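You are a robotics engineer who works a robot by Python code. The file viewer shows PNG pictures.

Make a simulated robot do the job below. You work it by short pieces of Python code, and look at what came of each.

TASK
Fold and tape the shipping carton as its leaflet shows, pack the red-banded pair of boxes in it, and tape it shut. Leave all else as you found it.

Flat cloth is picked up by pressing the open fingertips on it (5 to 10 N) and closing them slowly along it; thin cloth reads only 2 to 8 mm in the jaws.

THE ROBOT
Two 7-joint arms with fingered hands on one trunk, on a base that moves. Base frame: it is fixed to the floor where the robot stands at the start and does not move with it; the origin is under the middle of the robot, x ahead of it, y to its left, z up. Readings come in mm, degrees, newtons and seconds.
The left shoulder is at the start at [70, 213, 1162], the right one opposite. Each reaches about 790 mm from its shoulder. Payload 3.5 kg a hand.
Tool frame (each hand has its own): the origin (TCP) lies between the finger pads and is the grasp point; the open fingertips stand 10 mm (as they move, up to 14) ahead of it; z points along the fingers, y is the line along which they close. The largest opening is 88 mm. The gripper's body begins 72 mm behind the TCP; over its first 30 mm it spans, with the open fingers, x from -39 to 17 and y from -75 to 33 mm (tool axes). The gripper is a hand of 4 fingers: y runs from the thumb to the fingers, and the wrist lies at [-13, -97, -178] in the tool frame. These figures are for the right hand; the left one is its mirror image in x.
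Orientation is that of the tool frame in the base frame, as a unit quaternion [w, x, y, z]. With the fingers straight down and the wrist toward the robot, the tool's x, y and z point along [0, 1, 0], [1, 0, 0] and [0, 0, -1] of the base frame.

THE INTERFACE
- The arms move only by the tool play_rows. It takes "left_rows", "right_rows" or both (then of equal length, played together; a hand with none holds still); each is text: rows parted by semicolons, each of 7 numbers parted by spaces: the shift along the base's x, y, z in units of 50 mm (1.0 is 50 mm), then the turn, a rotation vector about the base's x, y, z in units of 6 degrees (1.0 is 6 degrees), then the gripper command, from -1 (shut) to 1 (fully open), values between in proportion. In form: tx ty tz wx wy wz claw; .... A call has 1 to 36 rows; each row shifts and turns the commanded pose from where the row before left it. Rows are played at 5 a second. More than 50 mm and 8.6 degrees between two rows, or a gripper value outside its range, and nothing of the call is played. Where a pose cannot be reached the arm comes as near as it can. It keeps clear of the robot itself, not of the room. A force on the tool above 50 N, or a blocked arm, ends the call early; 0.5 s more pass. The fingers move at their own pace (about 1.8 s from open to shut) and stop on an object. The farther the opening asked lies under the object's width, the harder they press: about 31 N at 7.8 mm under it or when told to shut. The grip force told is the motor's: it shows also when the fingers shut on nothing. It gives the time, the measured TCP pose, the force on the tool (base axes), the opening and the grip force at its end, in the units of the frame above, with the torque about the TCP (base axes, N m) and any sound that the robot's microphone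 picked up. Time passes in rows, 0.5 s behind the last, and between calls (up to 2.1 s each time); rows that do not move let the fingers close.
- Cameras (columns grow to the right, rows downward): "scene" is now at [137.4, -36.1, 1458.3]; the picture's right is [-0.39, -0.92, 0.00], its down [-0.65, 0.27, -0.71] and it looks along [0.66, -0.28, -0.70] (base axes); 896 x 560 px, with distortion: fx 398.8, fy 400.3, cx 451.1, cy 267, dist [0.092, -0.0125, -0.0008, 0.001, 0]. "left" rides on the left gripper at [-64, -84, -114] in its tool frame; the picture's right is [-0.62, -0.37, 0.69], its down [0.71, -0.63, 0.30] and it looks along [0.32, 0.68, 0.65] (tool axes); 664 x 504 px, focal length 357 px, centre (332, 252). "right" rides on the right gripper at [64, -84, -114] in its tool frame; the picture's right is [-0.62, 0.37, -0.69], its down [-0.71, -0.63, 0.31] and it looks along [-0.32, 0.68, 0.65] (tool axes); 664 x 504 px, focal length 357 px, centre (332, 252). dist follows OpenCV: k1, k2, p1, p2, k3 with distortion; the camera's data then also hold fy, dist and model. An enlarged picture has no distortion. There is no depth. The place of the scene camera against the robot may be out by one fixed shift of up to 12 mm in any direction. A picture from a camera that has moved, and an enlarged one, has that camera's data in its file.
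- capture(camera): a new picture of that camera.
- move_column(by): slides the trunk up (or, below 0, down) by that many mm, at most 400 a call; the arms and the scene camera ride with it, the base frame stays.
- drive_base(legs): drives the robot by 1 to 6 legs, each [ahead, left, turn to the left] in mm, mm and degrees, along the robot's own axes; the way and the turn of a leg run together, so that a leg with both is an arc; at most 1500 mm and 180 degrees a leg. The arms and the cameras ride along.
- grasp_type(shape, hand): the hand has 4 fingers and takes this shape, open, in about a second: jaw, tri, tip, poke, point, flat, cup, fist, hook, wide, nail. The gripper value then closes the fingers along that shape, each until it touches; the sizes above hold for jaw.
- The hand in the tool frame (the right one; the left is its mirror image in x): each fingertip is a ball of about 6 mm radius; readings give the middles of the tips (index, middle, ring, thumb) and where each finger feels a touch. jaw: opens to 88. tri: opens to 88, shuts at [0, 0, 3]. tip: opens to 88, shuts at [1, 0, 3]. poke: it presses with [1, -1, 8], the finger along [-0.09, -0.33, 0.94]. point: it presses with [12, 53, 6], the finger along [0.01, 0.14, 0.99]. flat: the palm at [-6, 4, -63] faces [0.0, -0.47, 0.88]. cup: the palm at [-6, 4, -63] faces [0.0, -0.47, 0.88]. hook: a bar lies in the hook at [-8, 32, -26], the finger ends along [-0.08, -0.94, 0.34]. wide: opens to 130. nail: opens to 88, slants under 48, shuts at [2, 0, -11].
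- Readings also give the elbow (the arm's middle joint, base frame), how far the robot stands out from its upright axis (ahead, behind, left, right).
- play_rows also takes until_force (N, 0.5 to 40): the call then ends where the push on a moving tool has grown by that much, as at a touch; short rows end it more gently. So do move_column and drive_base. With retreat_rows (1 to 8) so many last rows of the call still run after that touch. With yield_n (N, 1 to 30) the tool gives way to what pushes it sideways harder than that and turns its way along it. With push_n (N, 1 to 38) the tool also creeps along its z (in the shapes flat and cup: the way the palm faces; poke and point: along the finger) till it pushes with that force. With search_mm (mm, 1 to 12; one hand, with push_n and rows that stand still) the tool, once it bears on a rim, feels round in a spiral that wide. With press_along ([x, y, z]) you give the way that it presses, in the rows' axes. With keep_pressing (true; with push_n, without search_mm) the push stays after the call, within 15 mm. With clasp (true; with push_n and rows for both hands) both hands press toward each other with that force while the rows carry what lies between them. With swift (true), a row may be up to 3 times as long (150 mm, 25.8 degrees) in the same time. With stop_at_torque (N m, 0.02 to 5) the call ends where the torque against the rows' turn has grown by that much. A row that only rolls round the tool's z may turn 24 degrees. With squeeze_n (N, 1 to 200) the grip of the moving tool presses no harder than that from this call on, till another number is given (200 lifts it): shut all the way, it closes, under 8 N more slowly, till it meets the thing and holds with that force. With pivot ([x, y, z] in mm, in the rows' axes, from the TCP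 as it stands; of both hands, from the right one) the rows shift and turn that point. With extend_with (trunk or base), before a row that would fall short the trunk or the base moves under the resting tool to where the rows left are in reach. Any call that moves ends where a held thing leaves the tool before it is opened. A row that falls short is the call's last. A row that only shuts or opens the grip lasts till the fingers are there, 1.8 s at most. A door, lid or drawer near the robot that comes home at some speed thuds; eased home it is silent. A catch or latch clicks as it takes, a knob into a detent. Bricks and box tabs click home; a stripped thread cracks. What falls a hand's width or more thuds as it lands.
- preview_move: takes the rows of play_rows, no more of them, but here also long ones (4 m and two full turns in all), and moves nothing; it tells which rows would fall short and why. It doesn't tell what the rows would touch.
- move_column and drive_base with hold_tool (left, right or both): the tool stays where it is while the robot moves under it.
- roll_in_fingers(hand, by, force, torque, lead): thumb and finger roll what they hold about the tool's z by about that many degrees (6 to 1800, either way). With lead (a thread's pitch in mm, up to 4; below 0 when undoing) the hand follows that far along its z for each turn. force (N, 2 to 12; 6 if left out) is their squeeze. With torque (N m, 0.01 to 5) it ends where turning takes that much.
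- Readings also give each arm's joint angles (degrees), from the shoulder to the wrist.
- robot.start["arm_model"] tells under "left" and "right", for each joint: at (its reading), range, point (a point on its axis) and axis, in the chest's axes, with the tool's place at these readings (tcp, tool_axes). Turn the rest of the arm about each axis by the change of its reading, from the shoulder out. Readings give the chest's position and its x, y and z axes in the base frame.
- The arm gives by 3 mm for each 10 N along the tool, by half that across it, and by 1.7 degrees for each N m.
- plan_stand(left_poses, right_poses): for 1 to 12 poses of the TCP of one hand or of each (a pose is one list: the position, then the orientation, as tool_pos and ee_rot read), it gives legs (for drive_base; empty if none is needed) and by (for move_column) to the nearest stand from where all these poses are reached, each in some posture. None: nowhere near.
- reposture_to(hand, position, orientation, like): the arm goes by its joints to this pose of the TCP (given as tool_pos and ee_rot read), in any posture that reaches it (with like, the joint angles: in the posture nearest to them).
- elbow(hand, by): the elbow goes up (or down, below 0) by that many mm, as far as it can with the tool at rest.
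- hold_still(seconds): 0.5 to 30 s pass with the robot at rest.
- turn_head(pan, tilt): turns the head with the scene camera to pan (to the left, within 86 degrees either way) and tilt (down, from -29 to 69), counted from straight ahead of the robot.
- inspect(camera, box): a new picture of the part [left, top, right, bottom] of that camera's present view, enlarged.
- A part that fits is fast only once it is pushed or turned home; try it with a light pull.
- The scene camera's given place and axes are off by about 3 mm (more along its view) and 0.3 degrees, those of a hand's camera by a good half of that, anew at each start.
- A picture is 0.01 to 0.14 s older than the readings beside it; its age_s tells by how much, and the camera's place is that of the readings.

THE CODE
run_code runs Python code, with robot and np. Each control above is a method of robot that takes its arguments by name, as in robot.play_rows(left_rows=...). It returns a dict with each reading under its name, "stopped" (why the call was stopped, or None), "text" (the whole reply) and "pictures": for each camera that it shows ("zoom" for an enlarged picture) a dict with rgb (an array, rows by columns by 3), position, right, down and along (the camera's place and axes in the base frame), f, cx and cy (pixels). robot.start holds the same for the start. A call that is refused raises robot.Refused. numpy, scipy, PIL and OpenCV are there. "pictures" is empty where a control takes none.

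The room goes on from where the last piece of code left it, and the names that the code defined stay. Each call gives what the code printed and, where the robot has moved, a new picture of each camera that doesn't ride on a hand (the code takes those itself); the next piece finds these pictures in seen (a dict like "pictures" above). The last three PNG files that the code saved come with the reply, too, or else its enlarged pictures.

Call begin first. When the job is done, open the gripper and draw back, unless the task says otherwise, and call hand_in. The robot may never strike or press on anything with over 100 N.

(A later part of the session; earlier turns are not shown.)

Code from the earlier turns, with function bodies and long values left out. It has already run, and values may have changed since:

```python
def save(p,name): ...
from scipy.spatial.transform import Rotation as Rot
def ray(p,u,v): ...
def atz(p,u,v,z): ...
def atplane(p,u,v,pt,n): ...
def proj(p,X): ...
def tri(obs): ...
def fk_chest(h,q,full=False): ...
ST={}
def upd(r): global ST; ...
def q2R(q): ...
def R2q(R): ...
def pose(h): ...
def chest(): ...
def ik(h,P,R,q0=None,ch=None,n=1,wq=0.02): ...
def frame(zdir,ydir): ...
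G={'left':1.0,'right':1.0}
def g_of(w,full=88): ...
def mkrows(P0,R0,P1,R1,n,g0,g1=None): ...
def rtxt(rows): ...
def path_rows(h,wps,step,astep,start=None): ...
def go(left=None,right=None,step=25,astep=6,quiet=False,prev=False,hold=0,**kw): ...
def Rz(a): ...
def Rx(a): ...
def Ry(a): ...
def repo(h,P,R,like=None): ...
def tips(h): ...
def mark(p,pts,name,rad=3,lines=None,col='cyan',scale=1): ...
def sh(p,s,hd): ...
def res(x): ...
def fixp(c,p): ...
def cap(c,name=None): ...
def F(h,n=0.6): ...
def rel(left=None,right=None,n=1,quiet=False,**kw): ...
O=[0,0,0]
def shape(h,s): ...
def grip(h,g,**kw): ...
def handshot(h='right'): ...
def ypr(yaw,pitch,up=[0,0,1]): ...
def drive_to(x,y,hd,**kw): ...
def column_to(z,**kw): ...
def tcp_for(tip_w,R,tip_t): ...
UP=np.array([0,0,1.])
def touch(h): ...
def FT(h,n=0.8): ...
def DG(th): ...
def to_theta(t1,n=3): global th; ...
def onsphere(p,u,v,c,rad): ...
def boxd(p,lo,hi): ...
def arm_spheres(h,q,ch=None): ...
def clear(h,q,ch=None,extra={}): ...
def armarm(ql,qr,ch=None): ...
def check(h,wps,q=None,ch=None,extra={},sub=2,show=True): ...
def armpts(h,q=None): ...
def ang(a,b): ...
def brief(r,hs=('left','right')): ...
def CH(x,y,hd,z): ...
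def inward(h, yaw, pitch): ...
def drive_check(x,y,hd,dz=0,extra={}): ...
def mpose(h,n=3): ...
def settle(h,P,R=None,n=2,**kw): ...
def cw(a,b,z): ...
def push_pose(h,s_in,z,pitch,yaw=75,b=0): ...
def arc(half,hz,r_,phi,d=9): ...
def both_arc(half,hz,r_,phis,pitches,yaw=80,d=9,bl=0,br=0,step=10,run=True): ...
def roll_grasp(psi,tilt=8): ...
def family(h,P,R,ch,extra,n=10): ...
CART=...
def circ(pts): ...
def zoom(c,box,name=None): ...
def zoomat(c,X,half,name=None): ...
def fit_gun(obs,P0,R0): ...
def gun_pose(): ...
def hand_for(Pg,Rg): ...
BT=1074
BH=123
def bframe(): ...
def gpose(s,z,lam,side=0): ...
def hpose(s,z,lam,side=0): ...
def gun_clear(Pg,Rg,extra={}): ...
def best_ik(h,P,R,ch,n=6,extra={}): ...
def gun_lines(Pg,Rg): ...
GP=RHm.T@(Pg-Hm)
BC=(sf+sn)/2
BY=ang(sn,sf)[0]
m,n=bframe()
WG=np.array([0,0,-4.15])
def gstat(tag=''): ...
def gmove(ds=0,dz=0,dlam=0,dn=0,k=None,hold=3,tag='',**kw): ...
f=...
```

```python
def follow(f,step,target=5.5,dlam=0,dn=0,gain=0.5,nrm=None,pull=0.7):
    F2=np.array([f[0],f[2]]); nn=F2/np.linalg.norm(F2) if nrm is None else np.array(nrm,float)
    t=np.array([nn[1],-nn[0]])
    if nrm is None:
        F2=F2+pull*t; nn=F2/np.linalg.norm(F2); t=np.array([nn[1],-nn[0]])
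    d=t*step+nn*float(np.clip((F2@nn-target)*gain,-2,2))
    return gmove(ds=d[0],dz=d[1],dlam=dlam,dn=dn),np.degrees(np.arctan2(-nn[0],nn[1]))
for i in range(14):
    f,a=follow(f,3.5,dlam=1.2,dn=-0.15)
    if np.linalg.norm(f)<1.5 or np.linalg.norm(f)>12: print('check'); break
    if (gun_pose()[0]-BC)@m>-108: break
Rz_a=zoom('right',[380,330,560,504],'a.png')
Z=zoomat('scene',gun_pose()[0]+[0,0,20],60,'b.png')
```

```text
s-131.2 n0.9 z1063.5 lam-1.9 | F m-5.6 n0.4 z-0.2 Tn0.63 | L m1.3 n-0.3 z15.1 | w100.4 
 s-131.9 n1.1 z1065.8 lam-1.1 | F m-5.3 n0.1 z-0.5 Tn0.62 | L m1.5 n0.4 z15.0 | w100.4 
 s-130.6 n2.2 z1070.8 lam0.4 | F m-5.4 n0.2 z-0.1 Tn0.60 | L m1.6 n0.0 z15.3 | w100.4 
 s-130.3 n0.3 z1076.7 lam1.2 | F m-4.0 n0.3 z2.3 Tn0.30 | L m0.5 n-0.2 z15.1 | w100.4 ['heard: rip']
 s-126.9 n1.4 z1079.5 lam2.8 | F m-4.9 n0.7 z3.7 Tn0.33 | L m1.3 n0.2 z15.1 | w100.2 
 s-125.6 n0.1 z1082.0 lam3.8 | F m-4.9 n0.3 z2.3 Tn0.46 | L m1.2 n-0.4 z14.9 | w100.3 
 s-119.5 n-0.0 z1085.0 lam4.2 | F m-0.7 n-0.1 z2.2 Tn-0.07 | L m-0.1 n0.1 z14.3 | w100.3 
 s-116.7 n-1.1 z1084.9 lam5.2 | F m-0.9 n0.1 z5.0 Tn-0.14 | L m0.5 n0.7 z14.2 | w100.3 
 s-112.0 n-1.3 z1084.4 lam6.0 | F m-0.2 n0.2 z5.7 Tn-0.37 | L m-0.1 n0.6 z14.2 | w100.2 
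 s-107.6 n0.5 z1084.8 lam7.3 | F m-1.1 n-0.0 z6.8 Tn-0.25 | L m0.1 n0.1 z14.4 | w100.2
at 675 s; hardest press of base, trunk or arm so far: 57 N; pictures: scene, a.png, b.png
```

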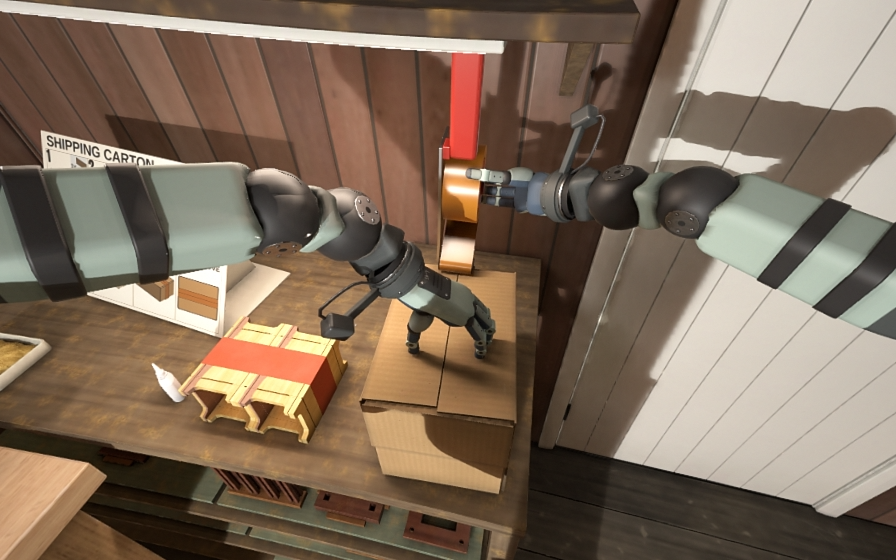

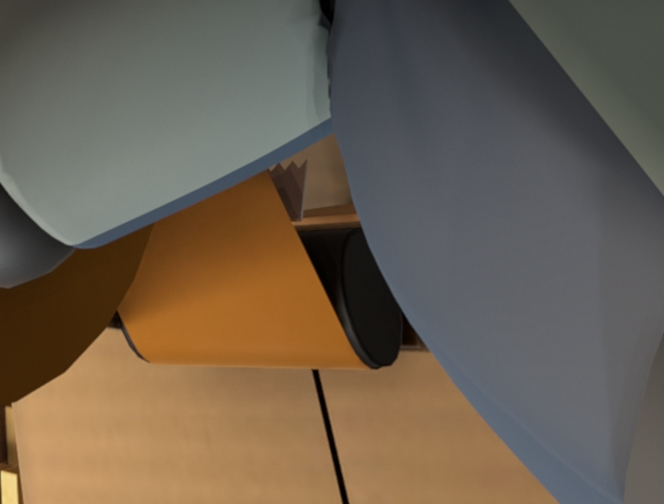

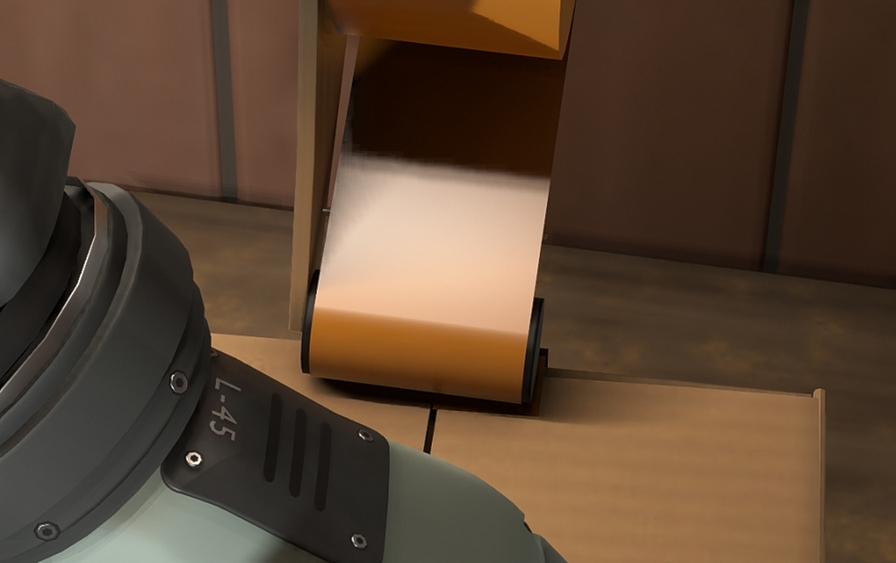

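```python
for i in range(5):
    print('   clear',gun_clear(*gun_pose()),armarm(ST['left_joint angles'],ST['right_joint angles']),clear('right',ST['right_joint angles']))
    f,a=follow(f,8.5,target=6.5,dlam=3.0,dn=0.5,nrm=[0,1],gain=0.35)
    if f[2]<1.5 or np.linalg.norm(f)>13: print('check'); break
Rz_a=zoom('right',[380,330,560,504],'a.png')
Z=zoomat('scene',gun_pose()[0]+[0,0,20],60,'b.png'); La=cap('left','c.png')
```

```text
clear (18, 'shelf') (129, 'palm', 'wr2') (44, 'cam', 'brk3')
 s-101.1 n-0.7 z1084.6 lam10.6 | F m-0.2 n-0.2 z7.1 Tn-0.23 | L m-0.1 n0.0 z13.8 | w100.2 
   clear (18, 'shelf') (119, 'palm', 'wr2') (49, 'cam', 'brk3')
 s-92.5 n0.7 z1085.6 lam13.8 | F m-0.6 n-0.1 z7.0 Tn-0.19 | L m-0.1 n0.3 z14.0 | w100.2 ['heard: rip']
   clear (13, 'light') (110, 'palm', 'wr2') (60, 'cam', 'brk3')
 s-84.0 n0.9 z1085.7 lam16.7 | F m-0.7 n-0.1 z7.6 Tn-0.10 | L m0.3 n-0.1 z14.1 | w100.3 
   clear (9, 'light') (102, 'palm', 'wr2') (74, 'cam', 'brk3')
 s-74.9 n1.9 z1085.7 lam19.8 | F m-0.8 n-0.1 z6.0 Tn-0.02 | L m0.2 n0.5 z14.4 | w100.3 ['heard: rip']
   clear (9, 'light') (94, 'palm', 'wr2') (76, 'cam', 'shelf')
 s-66.1 n2.4 z1085.9 lam22.8 | F m-0.8 n0.1 z7.5 Tn-0.04 | L m-0.0 n0.1 z14.0 | w100.3
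at 681 s; hardest press of base, trunk or arm so far: 57 N; pictures: scene, a.png, b.png, c.png
```

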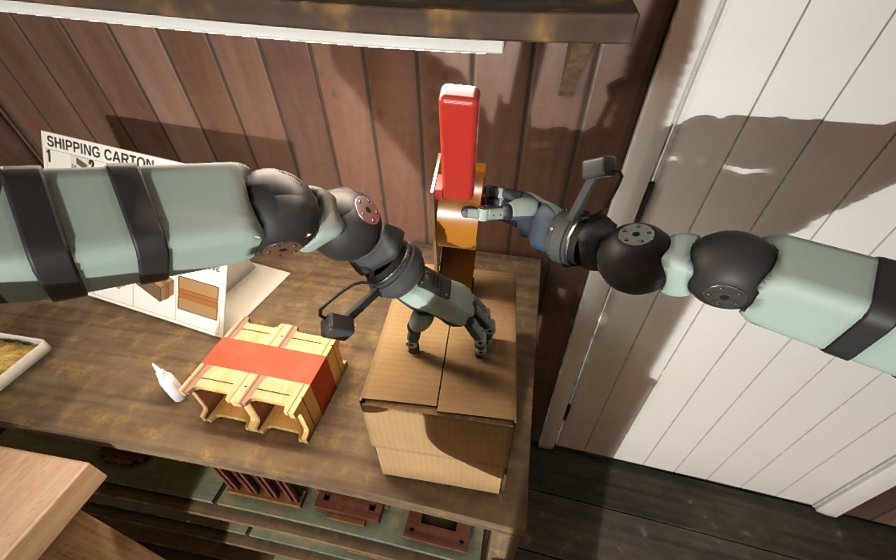

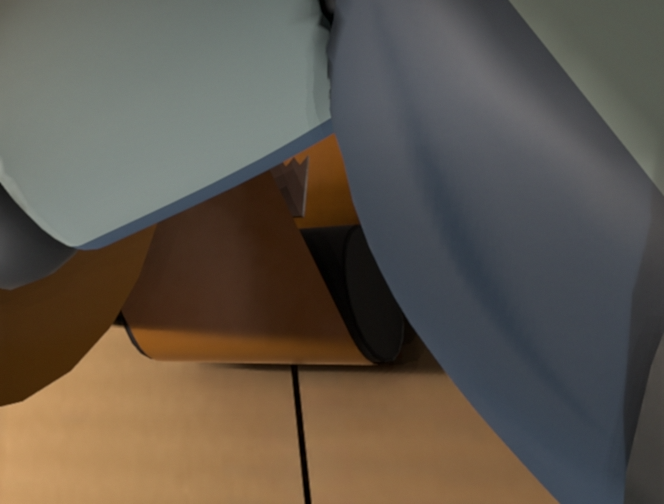

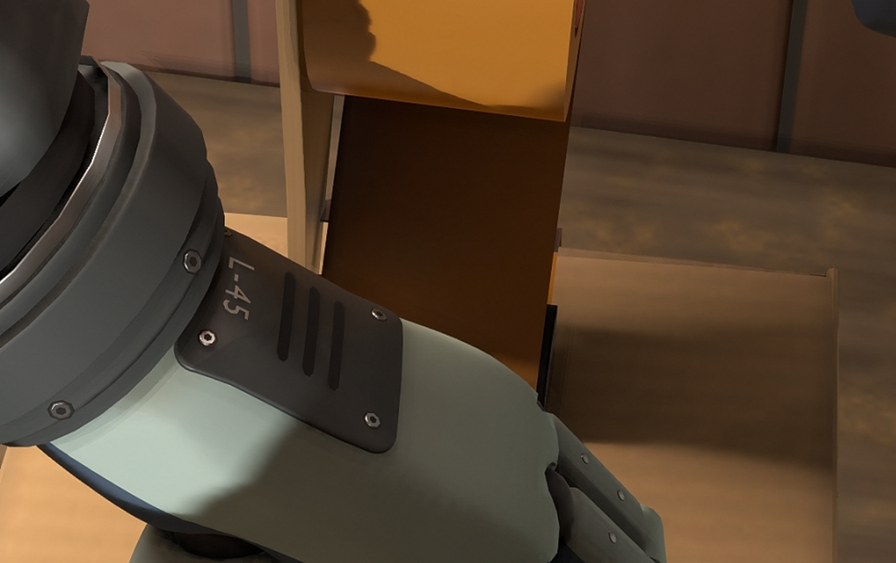

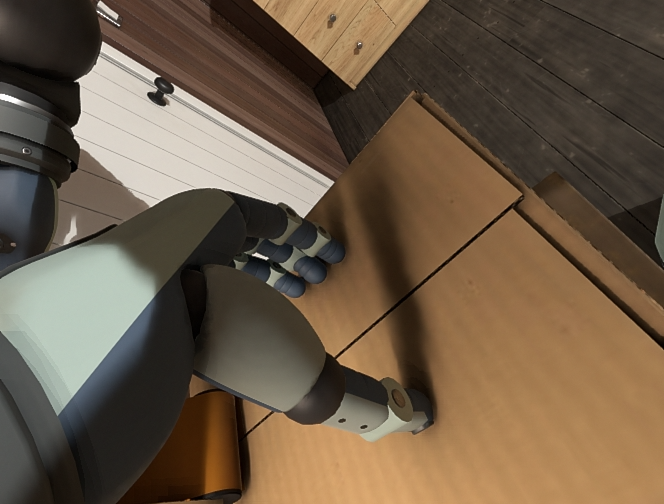

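```python
r=rel(left=[([0,0,8],O,None,3),([0,5,20],O,None,2)],quiet=True); f=gmove(tag='left off')
HL,RL_=pose('left'); wl=[(HL+[130,30,25],RL_)]; check('left',wl,extra=CART); r=go(left=wl,quiet=True)
for i in range(6):
    f,a=follow(f,10,target=7,dlam=1.5,dn=-0.1,nrm=[0,1],gain=0.35)
    if f[2]<1.5 or np.linalg.norm(f)>13: print('check'); break
brief(ST,('right',))
Z=zoomat('scene',gun_pose()[0]+[0,0,20],100,'b.png'); La=cap('left','c.png')
```

```text
left off s-66.9 n3.0 z1085.7 lam22.7 | F m-0.5 n-0.5 z7.4 Tn-0.07 | L m-0.3 n0.2 z-0.2 | w100.2 
l [ 860. -144. 1128.] err 0 q [ 142   40   46  103   29  -52 -100] el [1061  121 1373] (61, 'palm', 'ridge')
 s-56.6 n1.7 z1085.5 lam24.6 | F m-0.4 n-0.0 z6.9 Tn0.01 | L m-0.1 n0.1 z0.1 | w100.3 ['heard: rip']
 s-47.0 n1.3 z1085.2 lam26.0 | F m-0.9 n0.2 z7.4 Tn0.06 | L m-0.2 n0.1 z-0.1 | w100.2 
 s-38.1 n2.6 z1084.6 lam27.2 | F m-0.8 n0.3 z8.8 Tn0.05 | L m-0.4 n0.1 z-0.1 | w100.2 ['heard: rip']
 s-28.0 n0.8 z1084.7 lam29.2 | F m-0.6 n-0.0 z7.1 Tn0.08 | L m-0.2 n0.4 z-0.1 | w100.2 
 s-18.1 n0.0 z1085.8 lam30.4 | F m-1.0 n-0.1 z7.3 Tn0.07 | L m-0.0 n-0.0 z0.4 | w100.2 ['heard: rip']
 s-8.1 n-0.5 z1085.3 lam31.9 | F m-1.2 n0.0 z6.7 Tn0.18 | L m-0.0 n-0.3 z0.2 | w100.2 
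R P[ 720.4 -234.9 1212.5] z[1.   0.   0.04] y[ 0.01 -0.98 -0.19] F[ 0.8 -1.   2.5] T[-0.18, 0.02, -0.01] w100.2 gf31.3 el[ 253  -84 1236] q[104  58  79 132   6  32  20]
  | right_mean force: [0.08, -1.18, 2.51]
  | right_touch: [[6.5, 52.6, -9.9], [-8.3, 54.3, -0.6], [-21.5, 52.6, -7.5], [1.6, -50.5, -14.8]]
at 695 s; hardest press of base, trunk or arm so far: 57 N; pictures: scene, b.png, c.png
```

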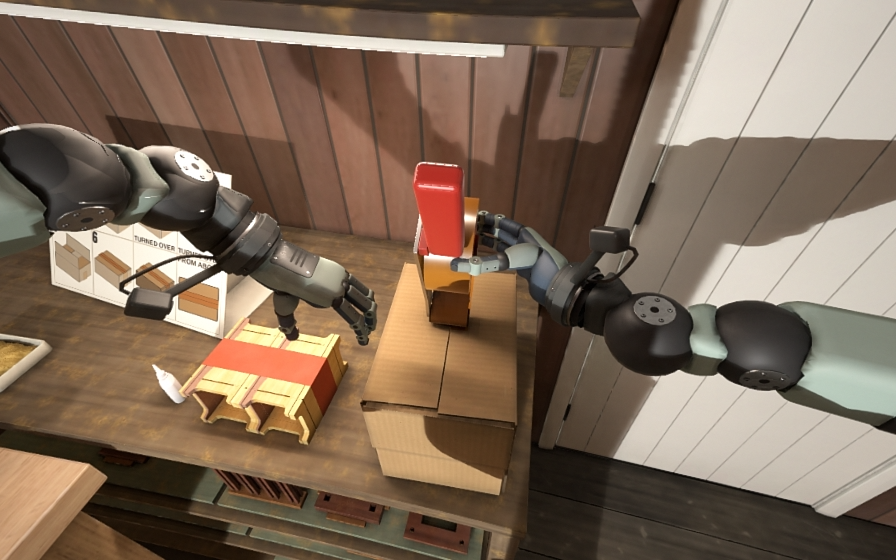

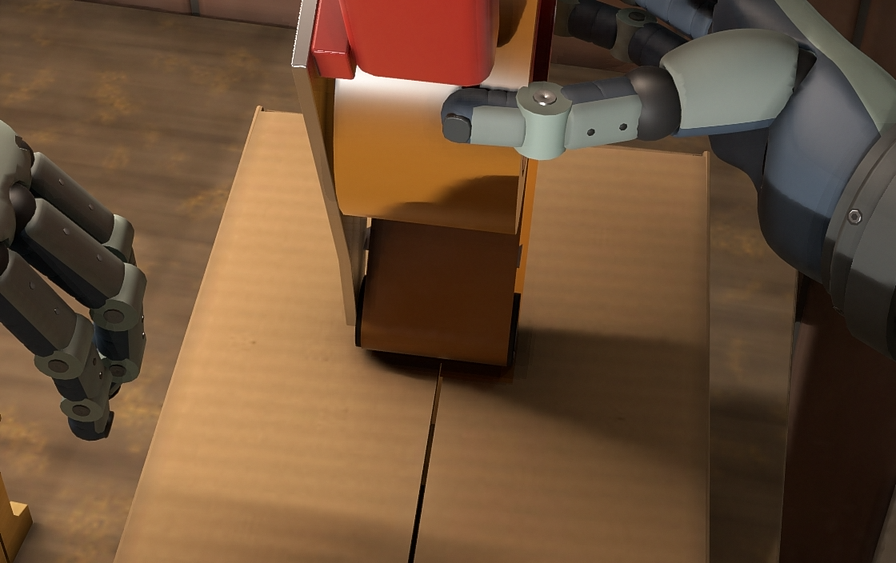

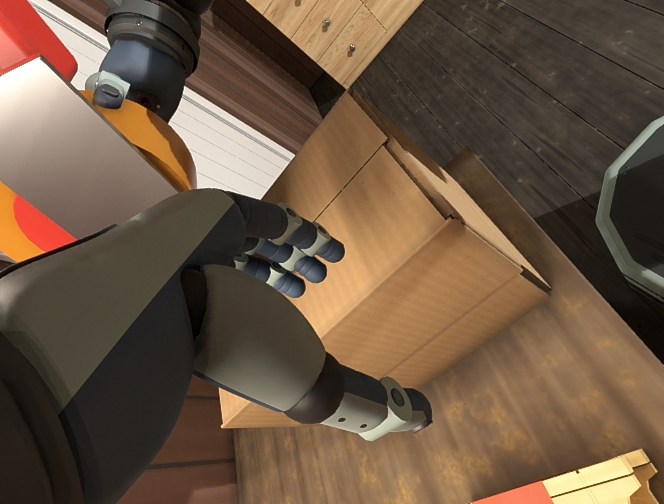

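```python
def side_press(s,z,side=-58,yaw=55,pitch=28):
    m,n=bframe(); R=Rz(BY-90)@inward('left',yaw,pitch); return (BC+m*s+n*side+UP*z-R@np.array([4,0,3]),R)
stroke2=[(-8,BT+12,32),(60,BT+12,45),(BH,BT+12,62),(BH+13,BT-5,72),(BH+13,BT-65,72),(BH+15,BT-65,38)]
for ch in [CH(660,420,-76,1196),CH(680,440,-80,1196)]:
    print('--',ch[0])
    qs=check('right',[hpose(*s) for s in stroke2],q=[99,43,79,78,8,-8,20],ch=ch,extra={'carton':CART['carton']})
    for s in (0,40):
        ql=check('left',[side_press(s,1082)],q=[110,30,55,70,20,-30,-60],ch=ch,extra={'pair':CART['pair']})
        print([armarm(ql[0],q,ch) for q in qs])
```

```text
-- [ 660.  420. 1196.]
r [ 720. -235. 1213.] err 0 q [99 51 80 93  2  2 16] el [ 316   52 1226] (93, 'palm', 'carton')
r [ 713. -138. 1211.] err 0 q [ 96  62  78 118 -11  16  -2] el [ 272   84 1207] (88, 'wr2', 'carton')
r [ 707.  -40. 1198.] err 0 q [ 83  66  75 136 -36  19 -38] el [ 253  103 1173] (83, 'palm', 'carton')
r [ 705.   -8. 1169.] err 0 q [ 73  64  72 137 -49  10 -59] el [ 259  103 1143] (83, 'palm', 'carton')
r [ 705.   -8. 1109.] err 0 q [ 64  60  68 130 -56   1 -63] el [ 272  100 1113] (53, 'palm', 'carton')
r [ 709.  -76. 1136.] err 0 q [ 85  66  75 130 -20  23 -10] el [ 255  101 1176] (21, 'palm', 'carton')
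l [ 787. -214. 1085.] err 0 q [106  20  61  66   2 -26 -75] el [1024  154 1260] (160, 'wr2', 'pair')
[(131, 'palm', 'palm'), (140, 'palm', 'palm'), (173, 'cam', 'palm'), (178, 'cam', 'palm'), (184, 'cam', 'palm'), (167, 'cam', 'palm')]
l [ 785. -174. 1085.] err 0 q [109  27  61  81   3 -19 -76] el [1054  176 1273] (160, 'wr2', 'pair')
[(140, 'palm', 'palm'), (130, 'palm', 'palm'), (162, 'palm', 'palm'), (168, 'cam', 'palm'), (174, 'cam', 'palm'), (149, 'palm', 'palm')]
-- [ 680.  440. 1196.]
r [ 720. -235. 1213.] err 0 q [98 44 81 83  1 -5 16] el [ 341   79 1225] (93, 'palm', 'carton')
r [ 713. -138. 1211.] err 0 q [ 95  56  79 110 -11  10   0] el [ 288  114 1208] (88, 'wr2', 'carton')
r [ 707.  -40. 1198.] err 0 q [ 85  63  76 129 -32  14 -31] el [ 262  140 1176] (83, 'palm', 'carton')
r [ 705.   -8. 1169.] err 0 q [ 76  62  72 130 -45   6 -50] el [ 266  141 1149] (83, 'palm', 'carton')
r [ 705.   -8. 1109.] err 0 q [ 67  58  69 124 -52  -1 -55] el [ 278  137 1119] (53, 'palm', 'carton')
r [ 709.  -76. 1136.] err 0 q [ 86  62  75 124 -17  17  -6] el [ 267  135 1179] (21, 'palm', 'carton')
l [ 787. -214. 1085.] err 0 q [106  21  60  64   2 -25 -75] el [1031  152 1259] (160, 'wr2', 'pair')
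[(131, 'palm', 'palm'), (140, 'palm', 'palm'), (173, 'cam', 'palm'), (178, 'cam', 'palm'), (184, 'cam', 'palm'), (167, 'cam', 'palm')]
l [ 785. -174. 1085.] err 0 q [109  28  60  80   3 -18 -75] el [1061  173 1273] (160, 'wr2', 'pair')
[(140, 'palm', 'palm'), (130, 'palm', 'palm'), (162, 'palm', 'palm'), (168, 'cam', 'palm'), (174, 'cam', 'palm'), (149, 'palm', 'palm')]
at 695 s; hardest press of base, trunk or arm so far: 57 N; pictures: none, as the robot has not moved
```

```python
f=gmove(dz=3); f=gmove(dz=4)
Hb,RHb=mpose('right',2)
drive_to(652,442,-76.2,hold_tool='both'); brief(ST); f=gmove(tag='after drive')
Ha,RHa=mpose('right',2); print(Ha-Hb,np.degrees(Rot.from_matrix(RHa@RHb.T).as_rotvec()))
upd(robot.turn_head(pan=-5,tilt=40))
Z=zoomat('scene',gun_pose()[0]+[0,40,0],90,'b.png')
```

```text
s-7.0 n0.8 z1087.2 lam31.6 | F m0.1 n-0.0 z1.6 Tn0.04 | L m-0.2 n0.2 z0.2 | w100.3 
 s-7.5 n1.5 z1091.2 lam31.6 | F m0.2 n-0.0 z0.0 Tn0.03 | L m0.3 n0.1 z0.2 | w100.3 
base [651.1, 443.0, -76.0] None chest [650.5, 438.5, 1195.8]
L P[ 859.8 -146.4 1125.9] z[-0.   -0.01 -1.  ] y[-0.99 -0.14  0.  ] F[ 0.1 -0.3  0.5] T[0.02, -0.02, -0.01] w69.5 gf0.1 el[ 937  155 1296] q[114   4  41  31  15 -83 -96]
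R P[ 718.9 -235.9 1217.3] z[ 1.   -0.    0.04] y[ 0.01 -0.98 -0.18] F[ 0.1 -0.4 -3.8] T[-0.05, 0.03, 0.01] w100.2 gf30.7 el[ 321   68 1232] q[101  47  78  88   1   0  17]
  | right_touch: [[3.9, 52.1, -9.3], [-9.2, 53.4, 0.1], [-23.7, 52.7, -7.9], [-0.2, -50.7, -14.2]]
after drive s-6.3 n0.1 z1089.9 lam32.1 | F m0.2 n-0.2 z0.1 Tn0.05 | L m-0.0 n0.2 z-0.2 | w100.2 
[ 0.9  2.5 -1.2] [-0.6 -0.1 -0.3]
at 707 s; hardest press of base, trunk or arm so far: 57 N; pictures: scene, b.png
```

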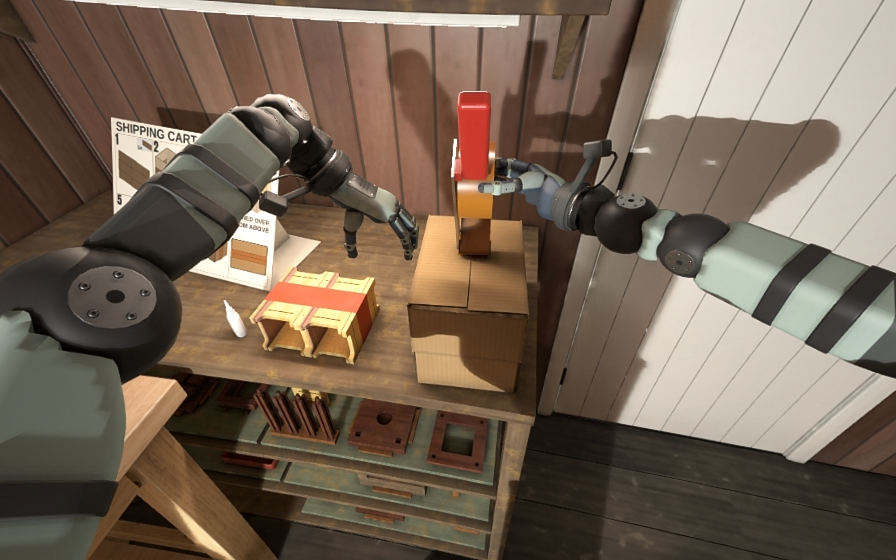

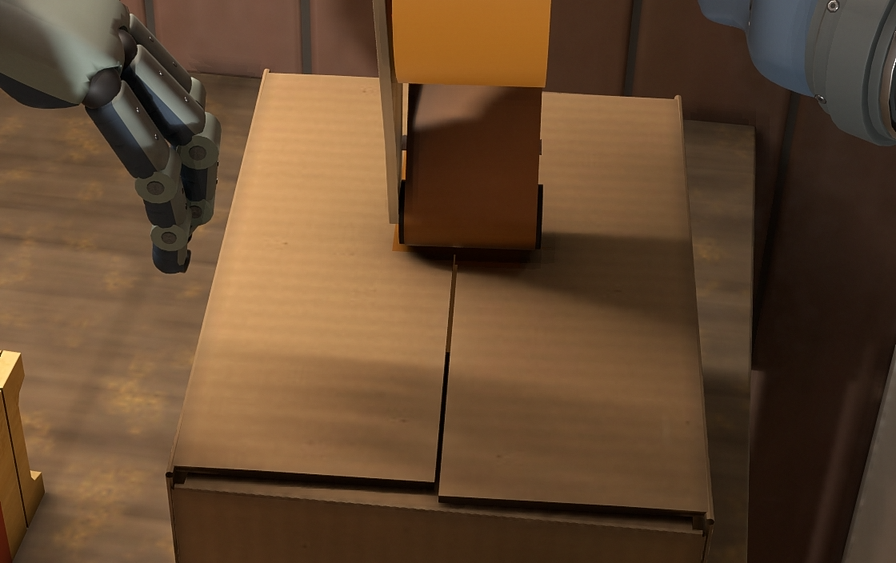

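```python
f=gmove(dn=-2,ds=-2); f=gmove(dz=-4)
for i in range(4):
    if f[2]>5.5: break
    f=gmove(dz=-1.5)
for i in range(3):
    f,a=follow(f,10,target=7,dlam=2.5,nrm=[0,1],gain=0.35)
    if f[2]<1.5 or np.linalg.norm(f)>13: print('check'); break
Z=zoomat('scene',gun_pose()[0]+[0,30,0],70,'b.png')
```

```text
s-9.9 n-1.0 z1090.8 lam32.1 | F m-0.3 n0.2 z-0.1 Tn0.05 | L m0.1 n0.1 z0.4 | w100.2 
 s-9.6 n-2.0 z1086.4 lam32.1 | F m-0.6 n0.4 z2.7 Tn0.08 | L m0.2 n0.0 z0.2 | w100.2 
 s-9.4 n-1.1 z1085.0 lam32.3 | F m-0.3 n0.5 z6.1 Tn0.13 | L m0.1 n0.1 z0.2 | w100.2 
 s1.6 n-1.8 z1086.2 lam34.9 | F m0.2 n0.0 z6.5 Tn0.17 | L m0.1 n0.3 z0.1 | w100.2 ['heard: rip']
 s11.8 n-2.7 z1086.6 lam37.3 | F m-0.5 n0.1 z6.2 Tn0.17 | L m0.4 n0.0 z0.0 | w100.2 
 s19.5 n-3.5 z1085.9 lam39.7 | F m-0.4 n-0.1 z5.0 Tn0.20 | L m0.3 n0.5 z-0.3 | w100.3
at 714 s; hardest press of base, trunk or arm so far: 57 N; pictures: scene, b.png
```

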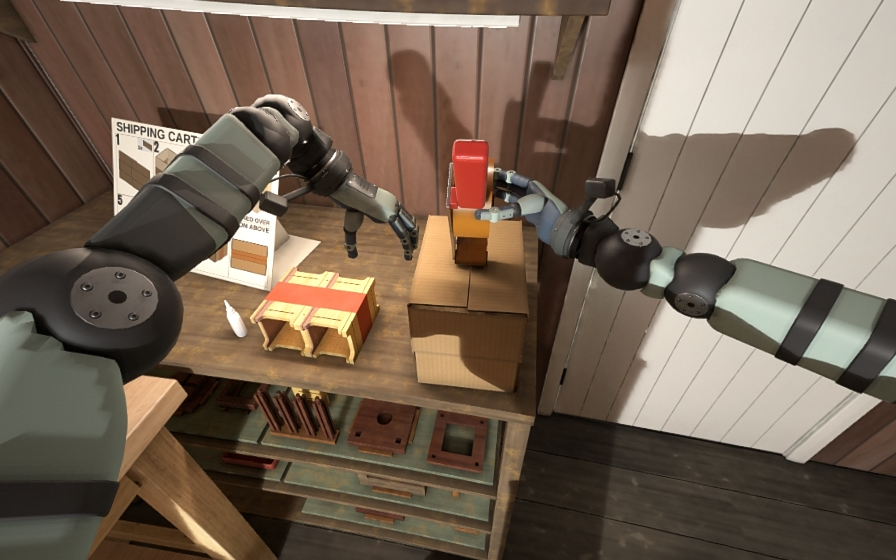

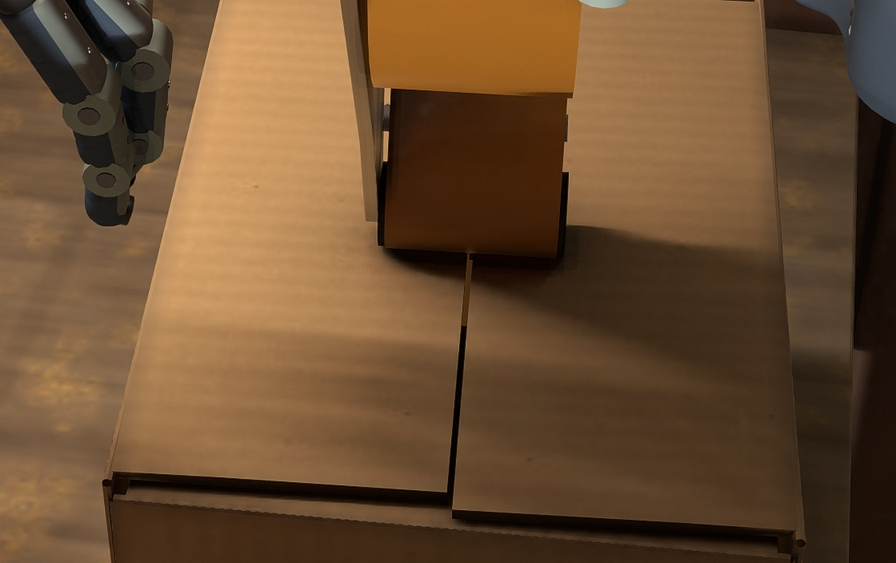

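```python
def nerr(tn): m,n=bframe(); return float(np.clip((tn-(gun_pose()[0]-BC)@n)*0.35,-0.8,0.8))
for i in range(8):
    f,a=follow(f,10,target=7,dlam=2.9,dn=nerr(-3),nrm=[0,1],gain=0.45)
    if f[2]<1.5 or np.linalg.norm(f)>13: print('check'); break
wl=[side_press(15,1125,side=-90),side_press(15,1092)]
G['left']=-1; check('left',wl,extra={'pair':CART['pair']})
r=go(left=wl,step=12,astep=4,squeeze_n=12,quiet=True)
for i in range(8):
    r=rel(left=[([0,0,-3 if i<3 else -2],O,None,1),(O,O,None,3)],quiet=True); print(r['left_tool_pos'],r['left_mean force'],touch('left'))
    if r['left_mean force'][2]>13: break
f=gmove(tag='left on')
Z=zoomat('scene',gun_pose()[0]+[0,-20,0],100,'b.png')
```

```text
s31.5 n-1.2 z1084.5 lam42.9 | F m-0.6 n-0.0 z6.4 Tn0.33 | L m-0.0 n-0.3 z0.0 | w100.2 ['heard: rip']
 s41.5 n-2.3 z1085.8 lam45.7 | F m-0.7 n-0.1 z6.7 Tn0.34 | L m0.1 n0.1 z0.1 | w100.2 
 s50.9 n-2.4 z1084.6 lam48.7 | F m-0.6 n0.1 z5.9 Tn0.33 | L m-0.3 n0.0 z-0.1 | w100.2 ['heard: rip']
 s60.8 n-1.9 z1085.0 lam51.7 | F m-0.6 n0.1 z6.3 Tn0.39 | L m0.3 n0.0 z-0.1 | w100.2 
 s71.1 n-3.5 z1085.1 lam54.7 | F m-0.7 n0.0 z6.8 Tn0.48 | L m0.7 n0.2 z-0.1 | w100.3 ['heard: rip']
 s79.9 n-1.0 z1084.4 lam57.5 | F m-0.7 n-0.3 z6.7 Tn0.50 | L m-0.1 n-0.1 z0.1 | w100.2 
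 s90.2 n-0.9 z1085.0 lam60.5 | F m-0.5 n0.4 z6.2 Tn0.50 | L m0.4 n-0.4 z0.5 | w100.2 ['heard: rip']
 s100.5 n-4.0 z1084.6 lam63.3 | F m-0.3 n-0.0 z6.5 Tn0.53 | L m-0.0 n0.2 z0.3 | w100.2 
l [ 818. -197. 1128.] err 0 q [107  23  68  61  11 -34 -81] el [1029  184 1268] (113, 'wr', 'light')
l [ 786. -199. 1095.] err 0 q [103  21  68  63  10 -28 -81] el [1018  173 1253] (168, 'wr', 'light')
[787.4, -197.2, 1090.0] [-0.01, 0.09, 0.13] left no touch
[787.2, -198.4, 1086.9] [-0.09, -0.18, -0.03] left no touch
[787.2, -198.6, 1083.7] [0.04, -0.01, -0.02] left no touch
[787.1, -198.2, 1081.0] [-0.35, -0.36, 1.65] left no touch
[787.3, -198.1, 1080.6] [-0.27, 0.52, 3.32] left no touch
[787.2, -197.5, 1080.3] [0.06, 1.15, 5.31] left no touch
[787.0, -197.4, 1080.0] [0.43, 1.46, 7.03] left no touch
[786.9, -197.2, 1079.8] [0.72, 1.81, 9.89] left no touch
left on s100.9 n-5.0 z1082.7 lam63.2 | F m-0.5 n0.3 z5.2 Tn0.46 | L m1.6 n-1.0 z9.8 | w100.2
at 738 s; hardest press of base, trunk or arm so far: 57 N; pictures: scene, b.png
```

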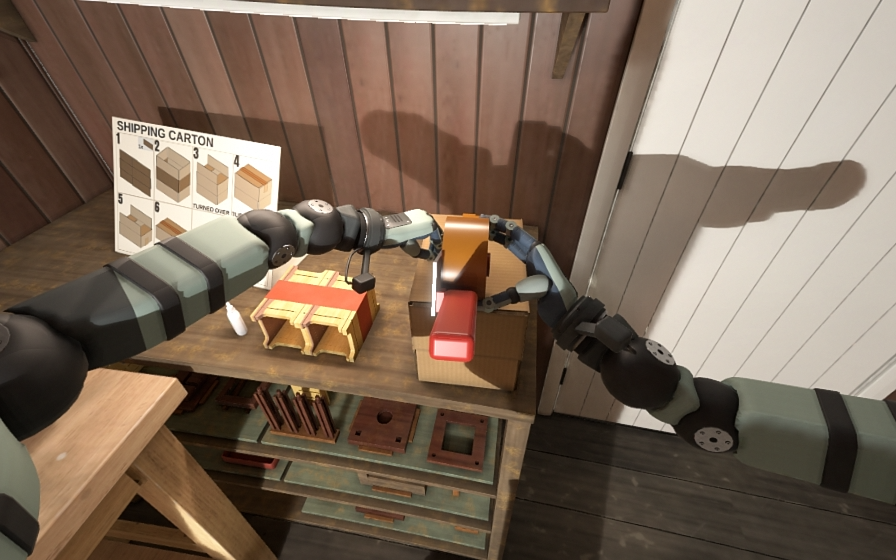

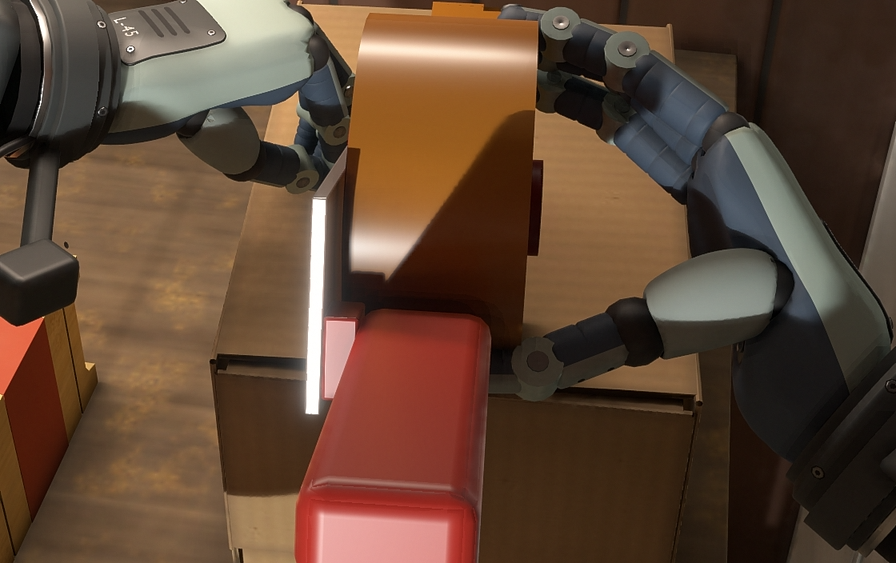

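```python
r=rel(left=[([0,0,-3],O,None,2),(O,O,None,3)],quiet=True); print(r['left_mean force'])
for i in range(3):
    f,a=follow(f,5,target=6.5,dlam=2.0,dn=nerr(-3),nrm=[0,1],gain=0.45)
for i in range(16):
    f,a=follow(f,2.8,target=5.5,dlam=0.5 if i<8 else 0,dn=nerr(-3),gain=0.4)
    if np.linalg.norm(f)<1.2 or np.linalg.norm(f)>12: print('check'); break
    if gun_pose()[0][2]<1060: break
Rz_a=zoom('right',[380,330,560,504],'a.png')
```

```text
[-0.03, 3.22, 13.46]
 s106.8 n-3.2 z1083.9 lam65.5 | F m-0.2 n-0.1 z4.5 Tn0.39 | L m3.3 n0.3 z13.8 | w100.2 
 s112.2 n-5.1 z1083.4 lam67.5 | F m-0.3 n0.3 z6.0 Tn0.45 | L m3.2 n-0.2 z13.8 | w100.2 
 s116.6 n-4.0 z1083.6 lam69.6 | F m-0.1 n-0.2 z5.7 Tn0.51 | L m3.2 n-0.0 z13.6 | w100.3 
 s118.3 n-2.6 z1083.4 lam70.1 | F m-0.3 n-0.2 z5.0 Tn0.54 | L m3.2 n-0.0 z13.3 | w100.2 
 s121.8 n-3.5 z1083.9 lam70.6 | F m-0.3 n-0.2 z5.6 Tn0.61 | L m3.3 n0.2 z13.3 | w100.2 
 s125.9 n-3.0 z1082.8 lam71.3 | F m-0.5 n0.0 z6.7 Tn0.64 | L m2.7 n0.3 z13.3 | w100.2 
 s129.4 n-3.5 z1079.4 lam70.8 | F m1.5 n0.4 z1.9 Tn0.01 | L m3.1 n-0.1 z13.6 | w100.1 
 s132.3 n-4.4 z1078.2 lam71.0 | F m4.0 n0.1 z3.1 Tn-0.22 | L m2.0 n0.0 z12.7 | w100.2 
 s132.9 n-1.3 z1077.7 lam71.4 | F m4.9 n-0.2 z4.4 Tn-0.08 | L m1.4 n0.4 z12.3 | w100.1 
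 s135.3 n-3.9 z1075.5 lam72.2 | F m4.2 n-0.0 z5.3 Tn0.03 | L m1.7 n0.4 z12.3 | w100.1 
 s137.2 n-3.0 z1074.1 lam73.0 | F m3.9 n-0.5 z5.3 Tn0.02 | L m1.6 n0.1 z13.1 | w99.7 
 s138.4 n-3.0 z1069.5 lam72.4 | F m2.3 n-0.2 z0.7 Tn-0.14 | L m3.2 n-0.2 z13.3 | w100.3 ['heard: rip']
 s138.8 n-4.2 z1067.0 lam72.2 | F m3.2 n-0.0 z0.9 Tn-0.22 | L m2.2 n0.0 z13.5 | w100.3 
 s136.0 n-3.5 z1064.4 lam72.2 | F m3.6 n-0.1 z0.6 Tn-0.26 | L m2.1 n0.1 z13.4 | w100.3 
 s136.7 n-1.8 z1060.7 lam72.3 | F m3.3 n-0.3 z0.6 Tn-0.25 | L m1.9 n0.1 z13.3 | w100.0 
 s135.4 n-3.2 z1058.3 lam72.0 | F m3.6 n-0.3 z0.3 Tn-0.36 | L m1.4 n0.3 z13.1 | w99.4
at 755 s; hardest press of base, trunk or arm so far: 57 N; pictures: scene, a.png
```

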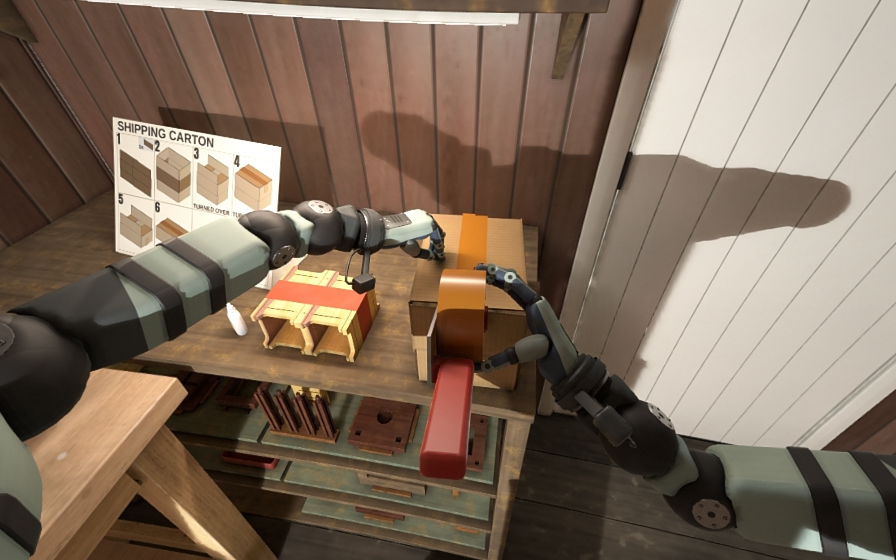

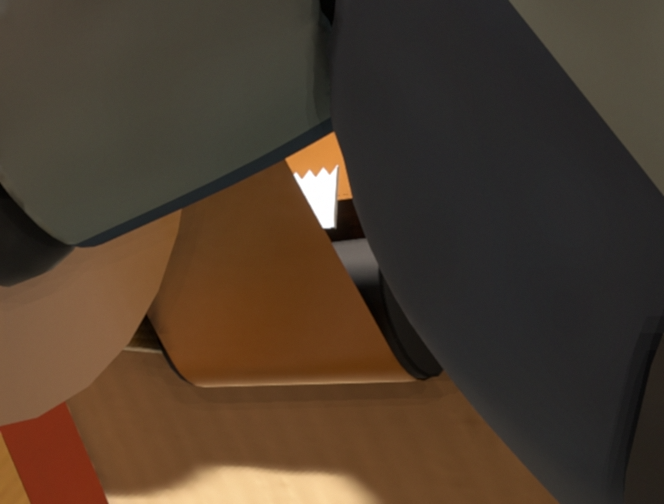

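```python
FT('right'); f=gstat('now')
cap('scene','a.png'); cap('right','b.png'); cap('left','c.png')
print(pose('right'), ST['right_joint angles'])
for (z,lam) in [(1040,72),(1020,72),(1005,72),(1005,60),(1005,45),(1005,35),(1015,35)]:
    print(z,lam,gun_clear(*gpose(135,z,lam,-3)))
check('right',[hpose(135,z,lam,-3) for (z,lam) in [(1040,72),(1020,72),(1005,72),(1005,60),(1005,45),(1005,35)]])
```

```text
now s135.4 n-3.2 z1058.2 lam72.0 | F m4.3 n0.1 z0.3 Tn-0.33 | L m1.4 n0.5 z12.8 | w99.5 
(array([ 708.3,   -8.7, 1158.3]), array([[-0.1, -0. ,  1. ],
       [ 0.5, -0.9,  0. ],
       [ 0.9,  0.5,  0.1]])) [77.4, 59.2, 67.6, 131.4, -51.4, 10.5, -55.5]
1040 72 (208, 'bench')
1020 72 (189, 'bench')
1005 72 (174, 'bench')
1005 60 (184, 'bench')
1005 45 (193, 'bench')
1005 35 (195, 'bench')
1015 35 (205, 'bench')
r [ 708.   -9. 1140.] err 0 q [ 75  58  67 129 -53   8 -56] el [ 270  107 1134] (193, 'wr2', 'bench')
r [ 708.   -9. 1120.] err 0 q [ 72  57  66 126 -55   5 -57] el [ 275  106 1123] (175, 'wr2', 'bench')
r [ 708.   -9. 1105.] err 0 q [ 70  56  65 125 -57   4 -58] el [ 278  106 1116] (162, 'wr2', 'bench')
r [ 709.  -32. 1119.] err 0 q [ 76  58  67 127 -47  14 -43] el [ 270  106 1139] (170, 'wr2', 'bench')
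r [ 711.  -63. 1130.] err 0 q [ 86  60  69 126 -29  21 -18] el [ 263  107 1169] (188, 'wr2', 'bench')
r [ 713.  -85. 1132.] err 0 q [ 92  60  71 123 -16  22  -1] el [ 264  105 1187] (203, 'wr2', 'bench')
at 756 s; hardest press of base, trunk or arm so far: 57 N; pictures: scene, a.png, b.png, c.png
```

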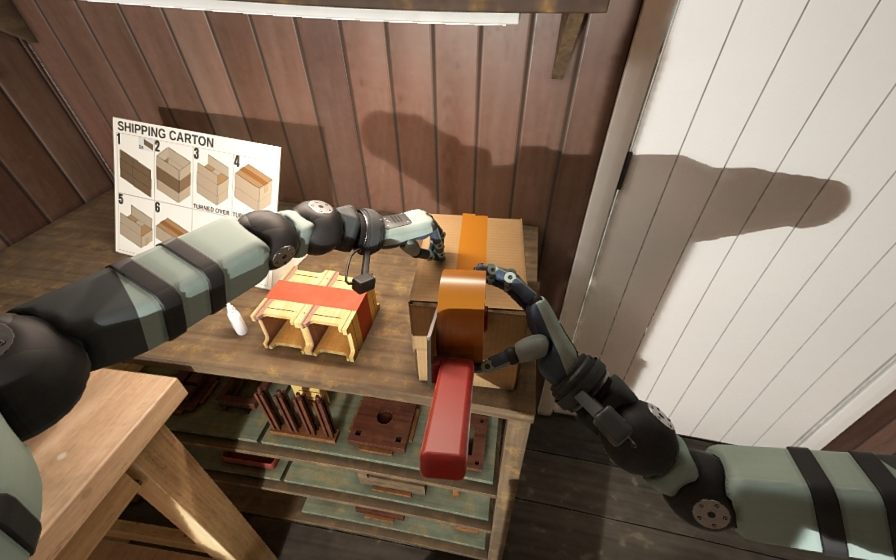

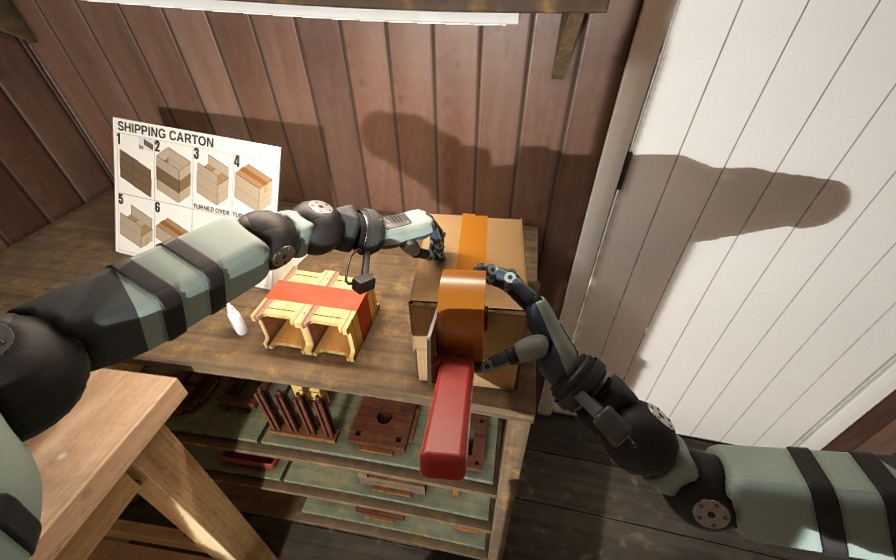

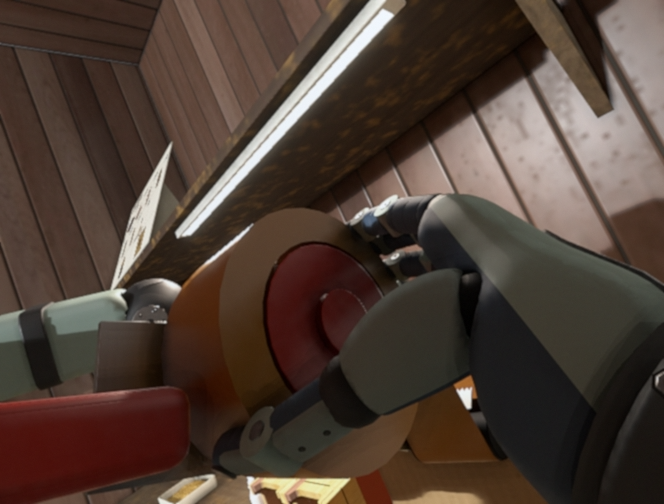

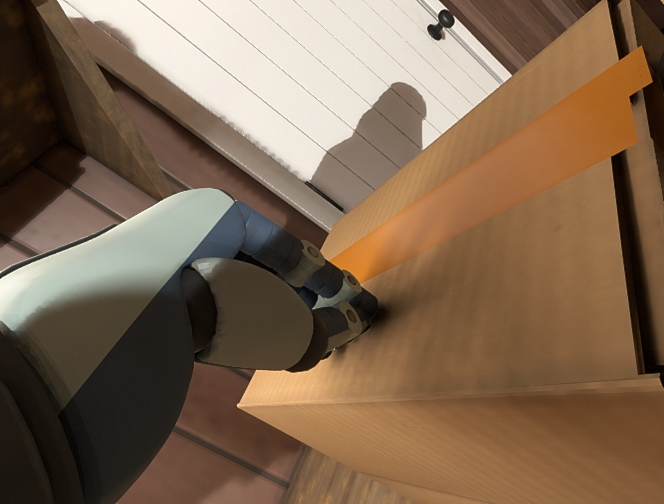

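```python
zoom('left',[520,0,664,200],'a.png'); zoom('right',[380,330,560,504],'b.png'); zoom('scene',[400,200,560,400],'c.png')
```

```text
at 756 s; hardest press of base, trunk or arm so far: 57 N; pictures: a.png, b.png, c.png
```

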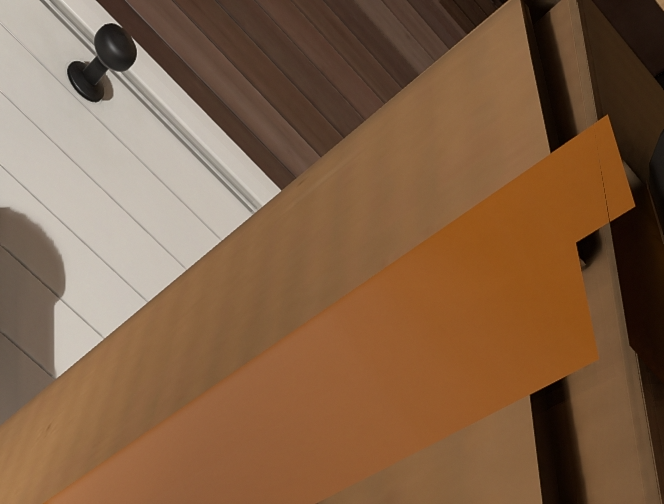

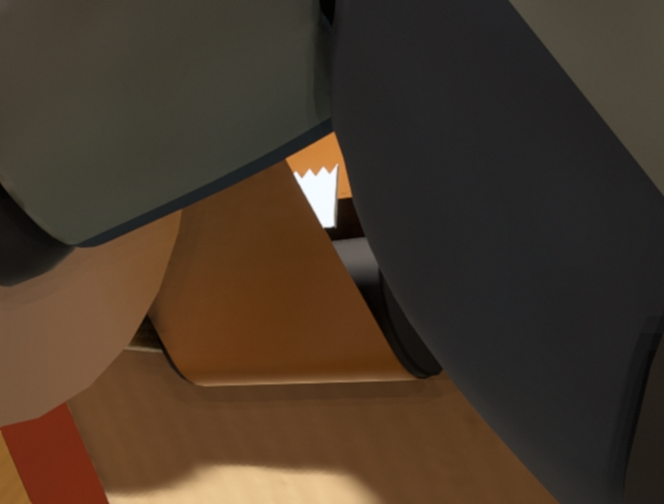

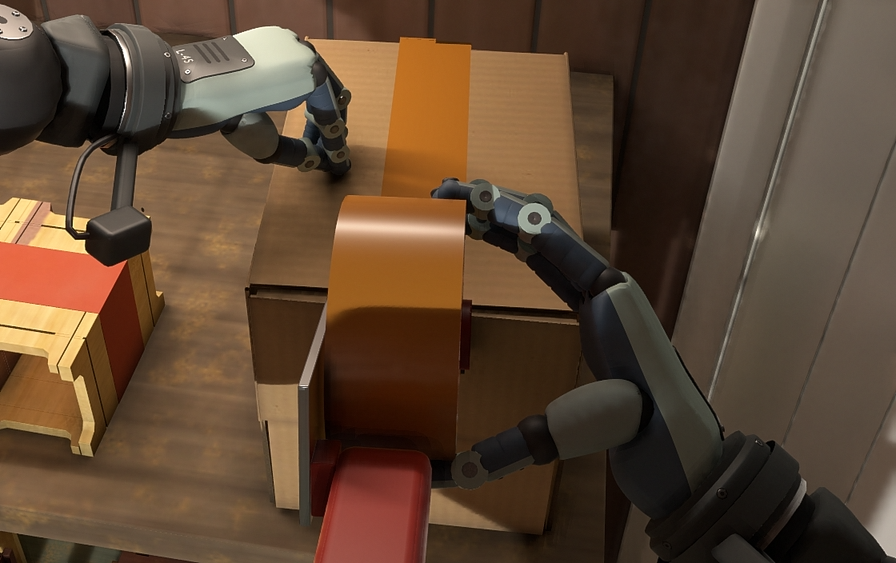

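```python
for i in range(6):
    f,_=follow(f,4,target=5.8,nrm=[1,0],dn=nerr(-2))
zoom('right',[330,300,600,504],'b.png'); zoom('left',[520,0,664,200],'a.png')
```

```text
s136.1 n-2.3 z1053.7 lam71.8 | F m4.8 n-0.1 z0.6 Tn-0.40 | L m-0.1 n0.7 z12.7 | w99.6 ['heard: rip']
 s136.7 n-1.6 z1049.0 lam71.6 | F m5.6 n-0.3 z0.7 Tn-0.43 | L m-1.1 n1.0 z12.7 | w99.6 
 s135.4 n-1.8 z1045.5 lam71.8 | F m5.4 n0.0 z0.9 Tn-0.48 | L m-1.0 n0.6 z13.0 | w99.6 
 s134.6 n-2.8 z1040.5 lam71.9 | F m5.6 n0.0 z0.8 Tn-0.50 | L m-0.9 n0.2 z12.3 | w100.0 
 s135.6 n-2.9 z1037.7 lam71.7 | F m5.7 n-0.2 z0.2 Tn-0.51 | L m-1.1 n0.5 z12.8 | w100.0 
 s133.9 n-1.2 z1032.6 lam71.6 | F m6.0 n-0.1 z0.8 Tn-0.50 | L m-1.4 n0.7 z12.4 | w100.0 ['heard: rip']
at 763 s; hardest press of base, trunk or arm so far: 57 N; pictures: scene, b.png, a.png
```

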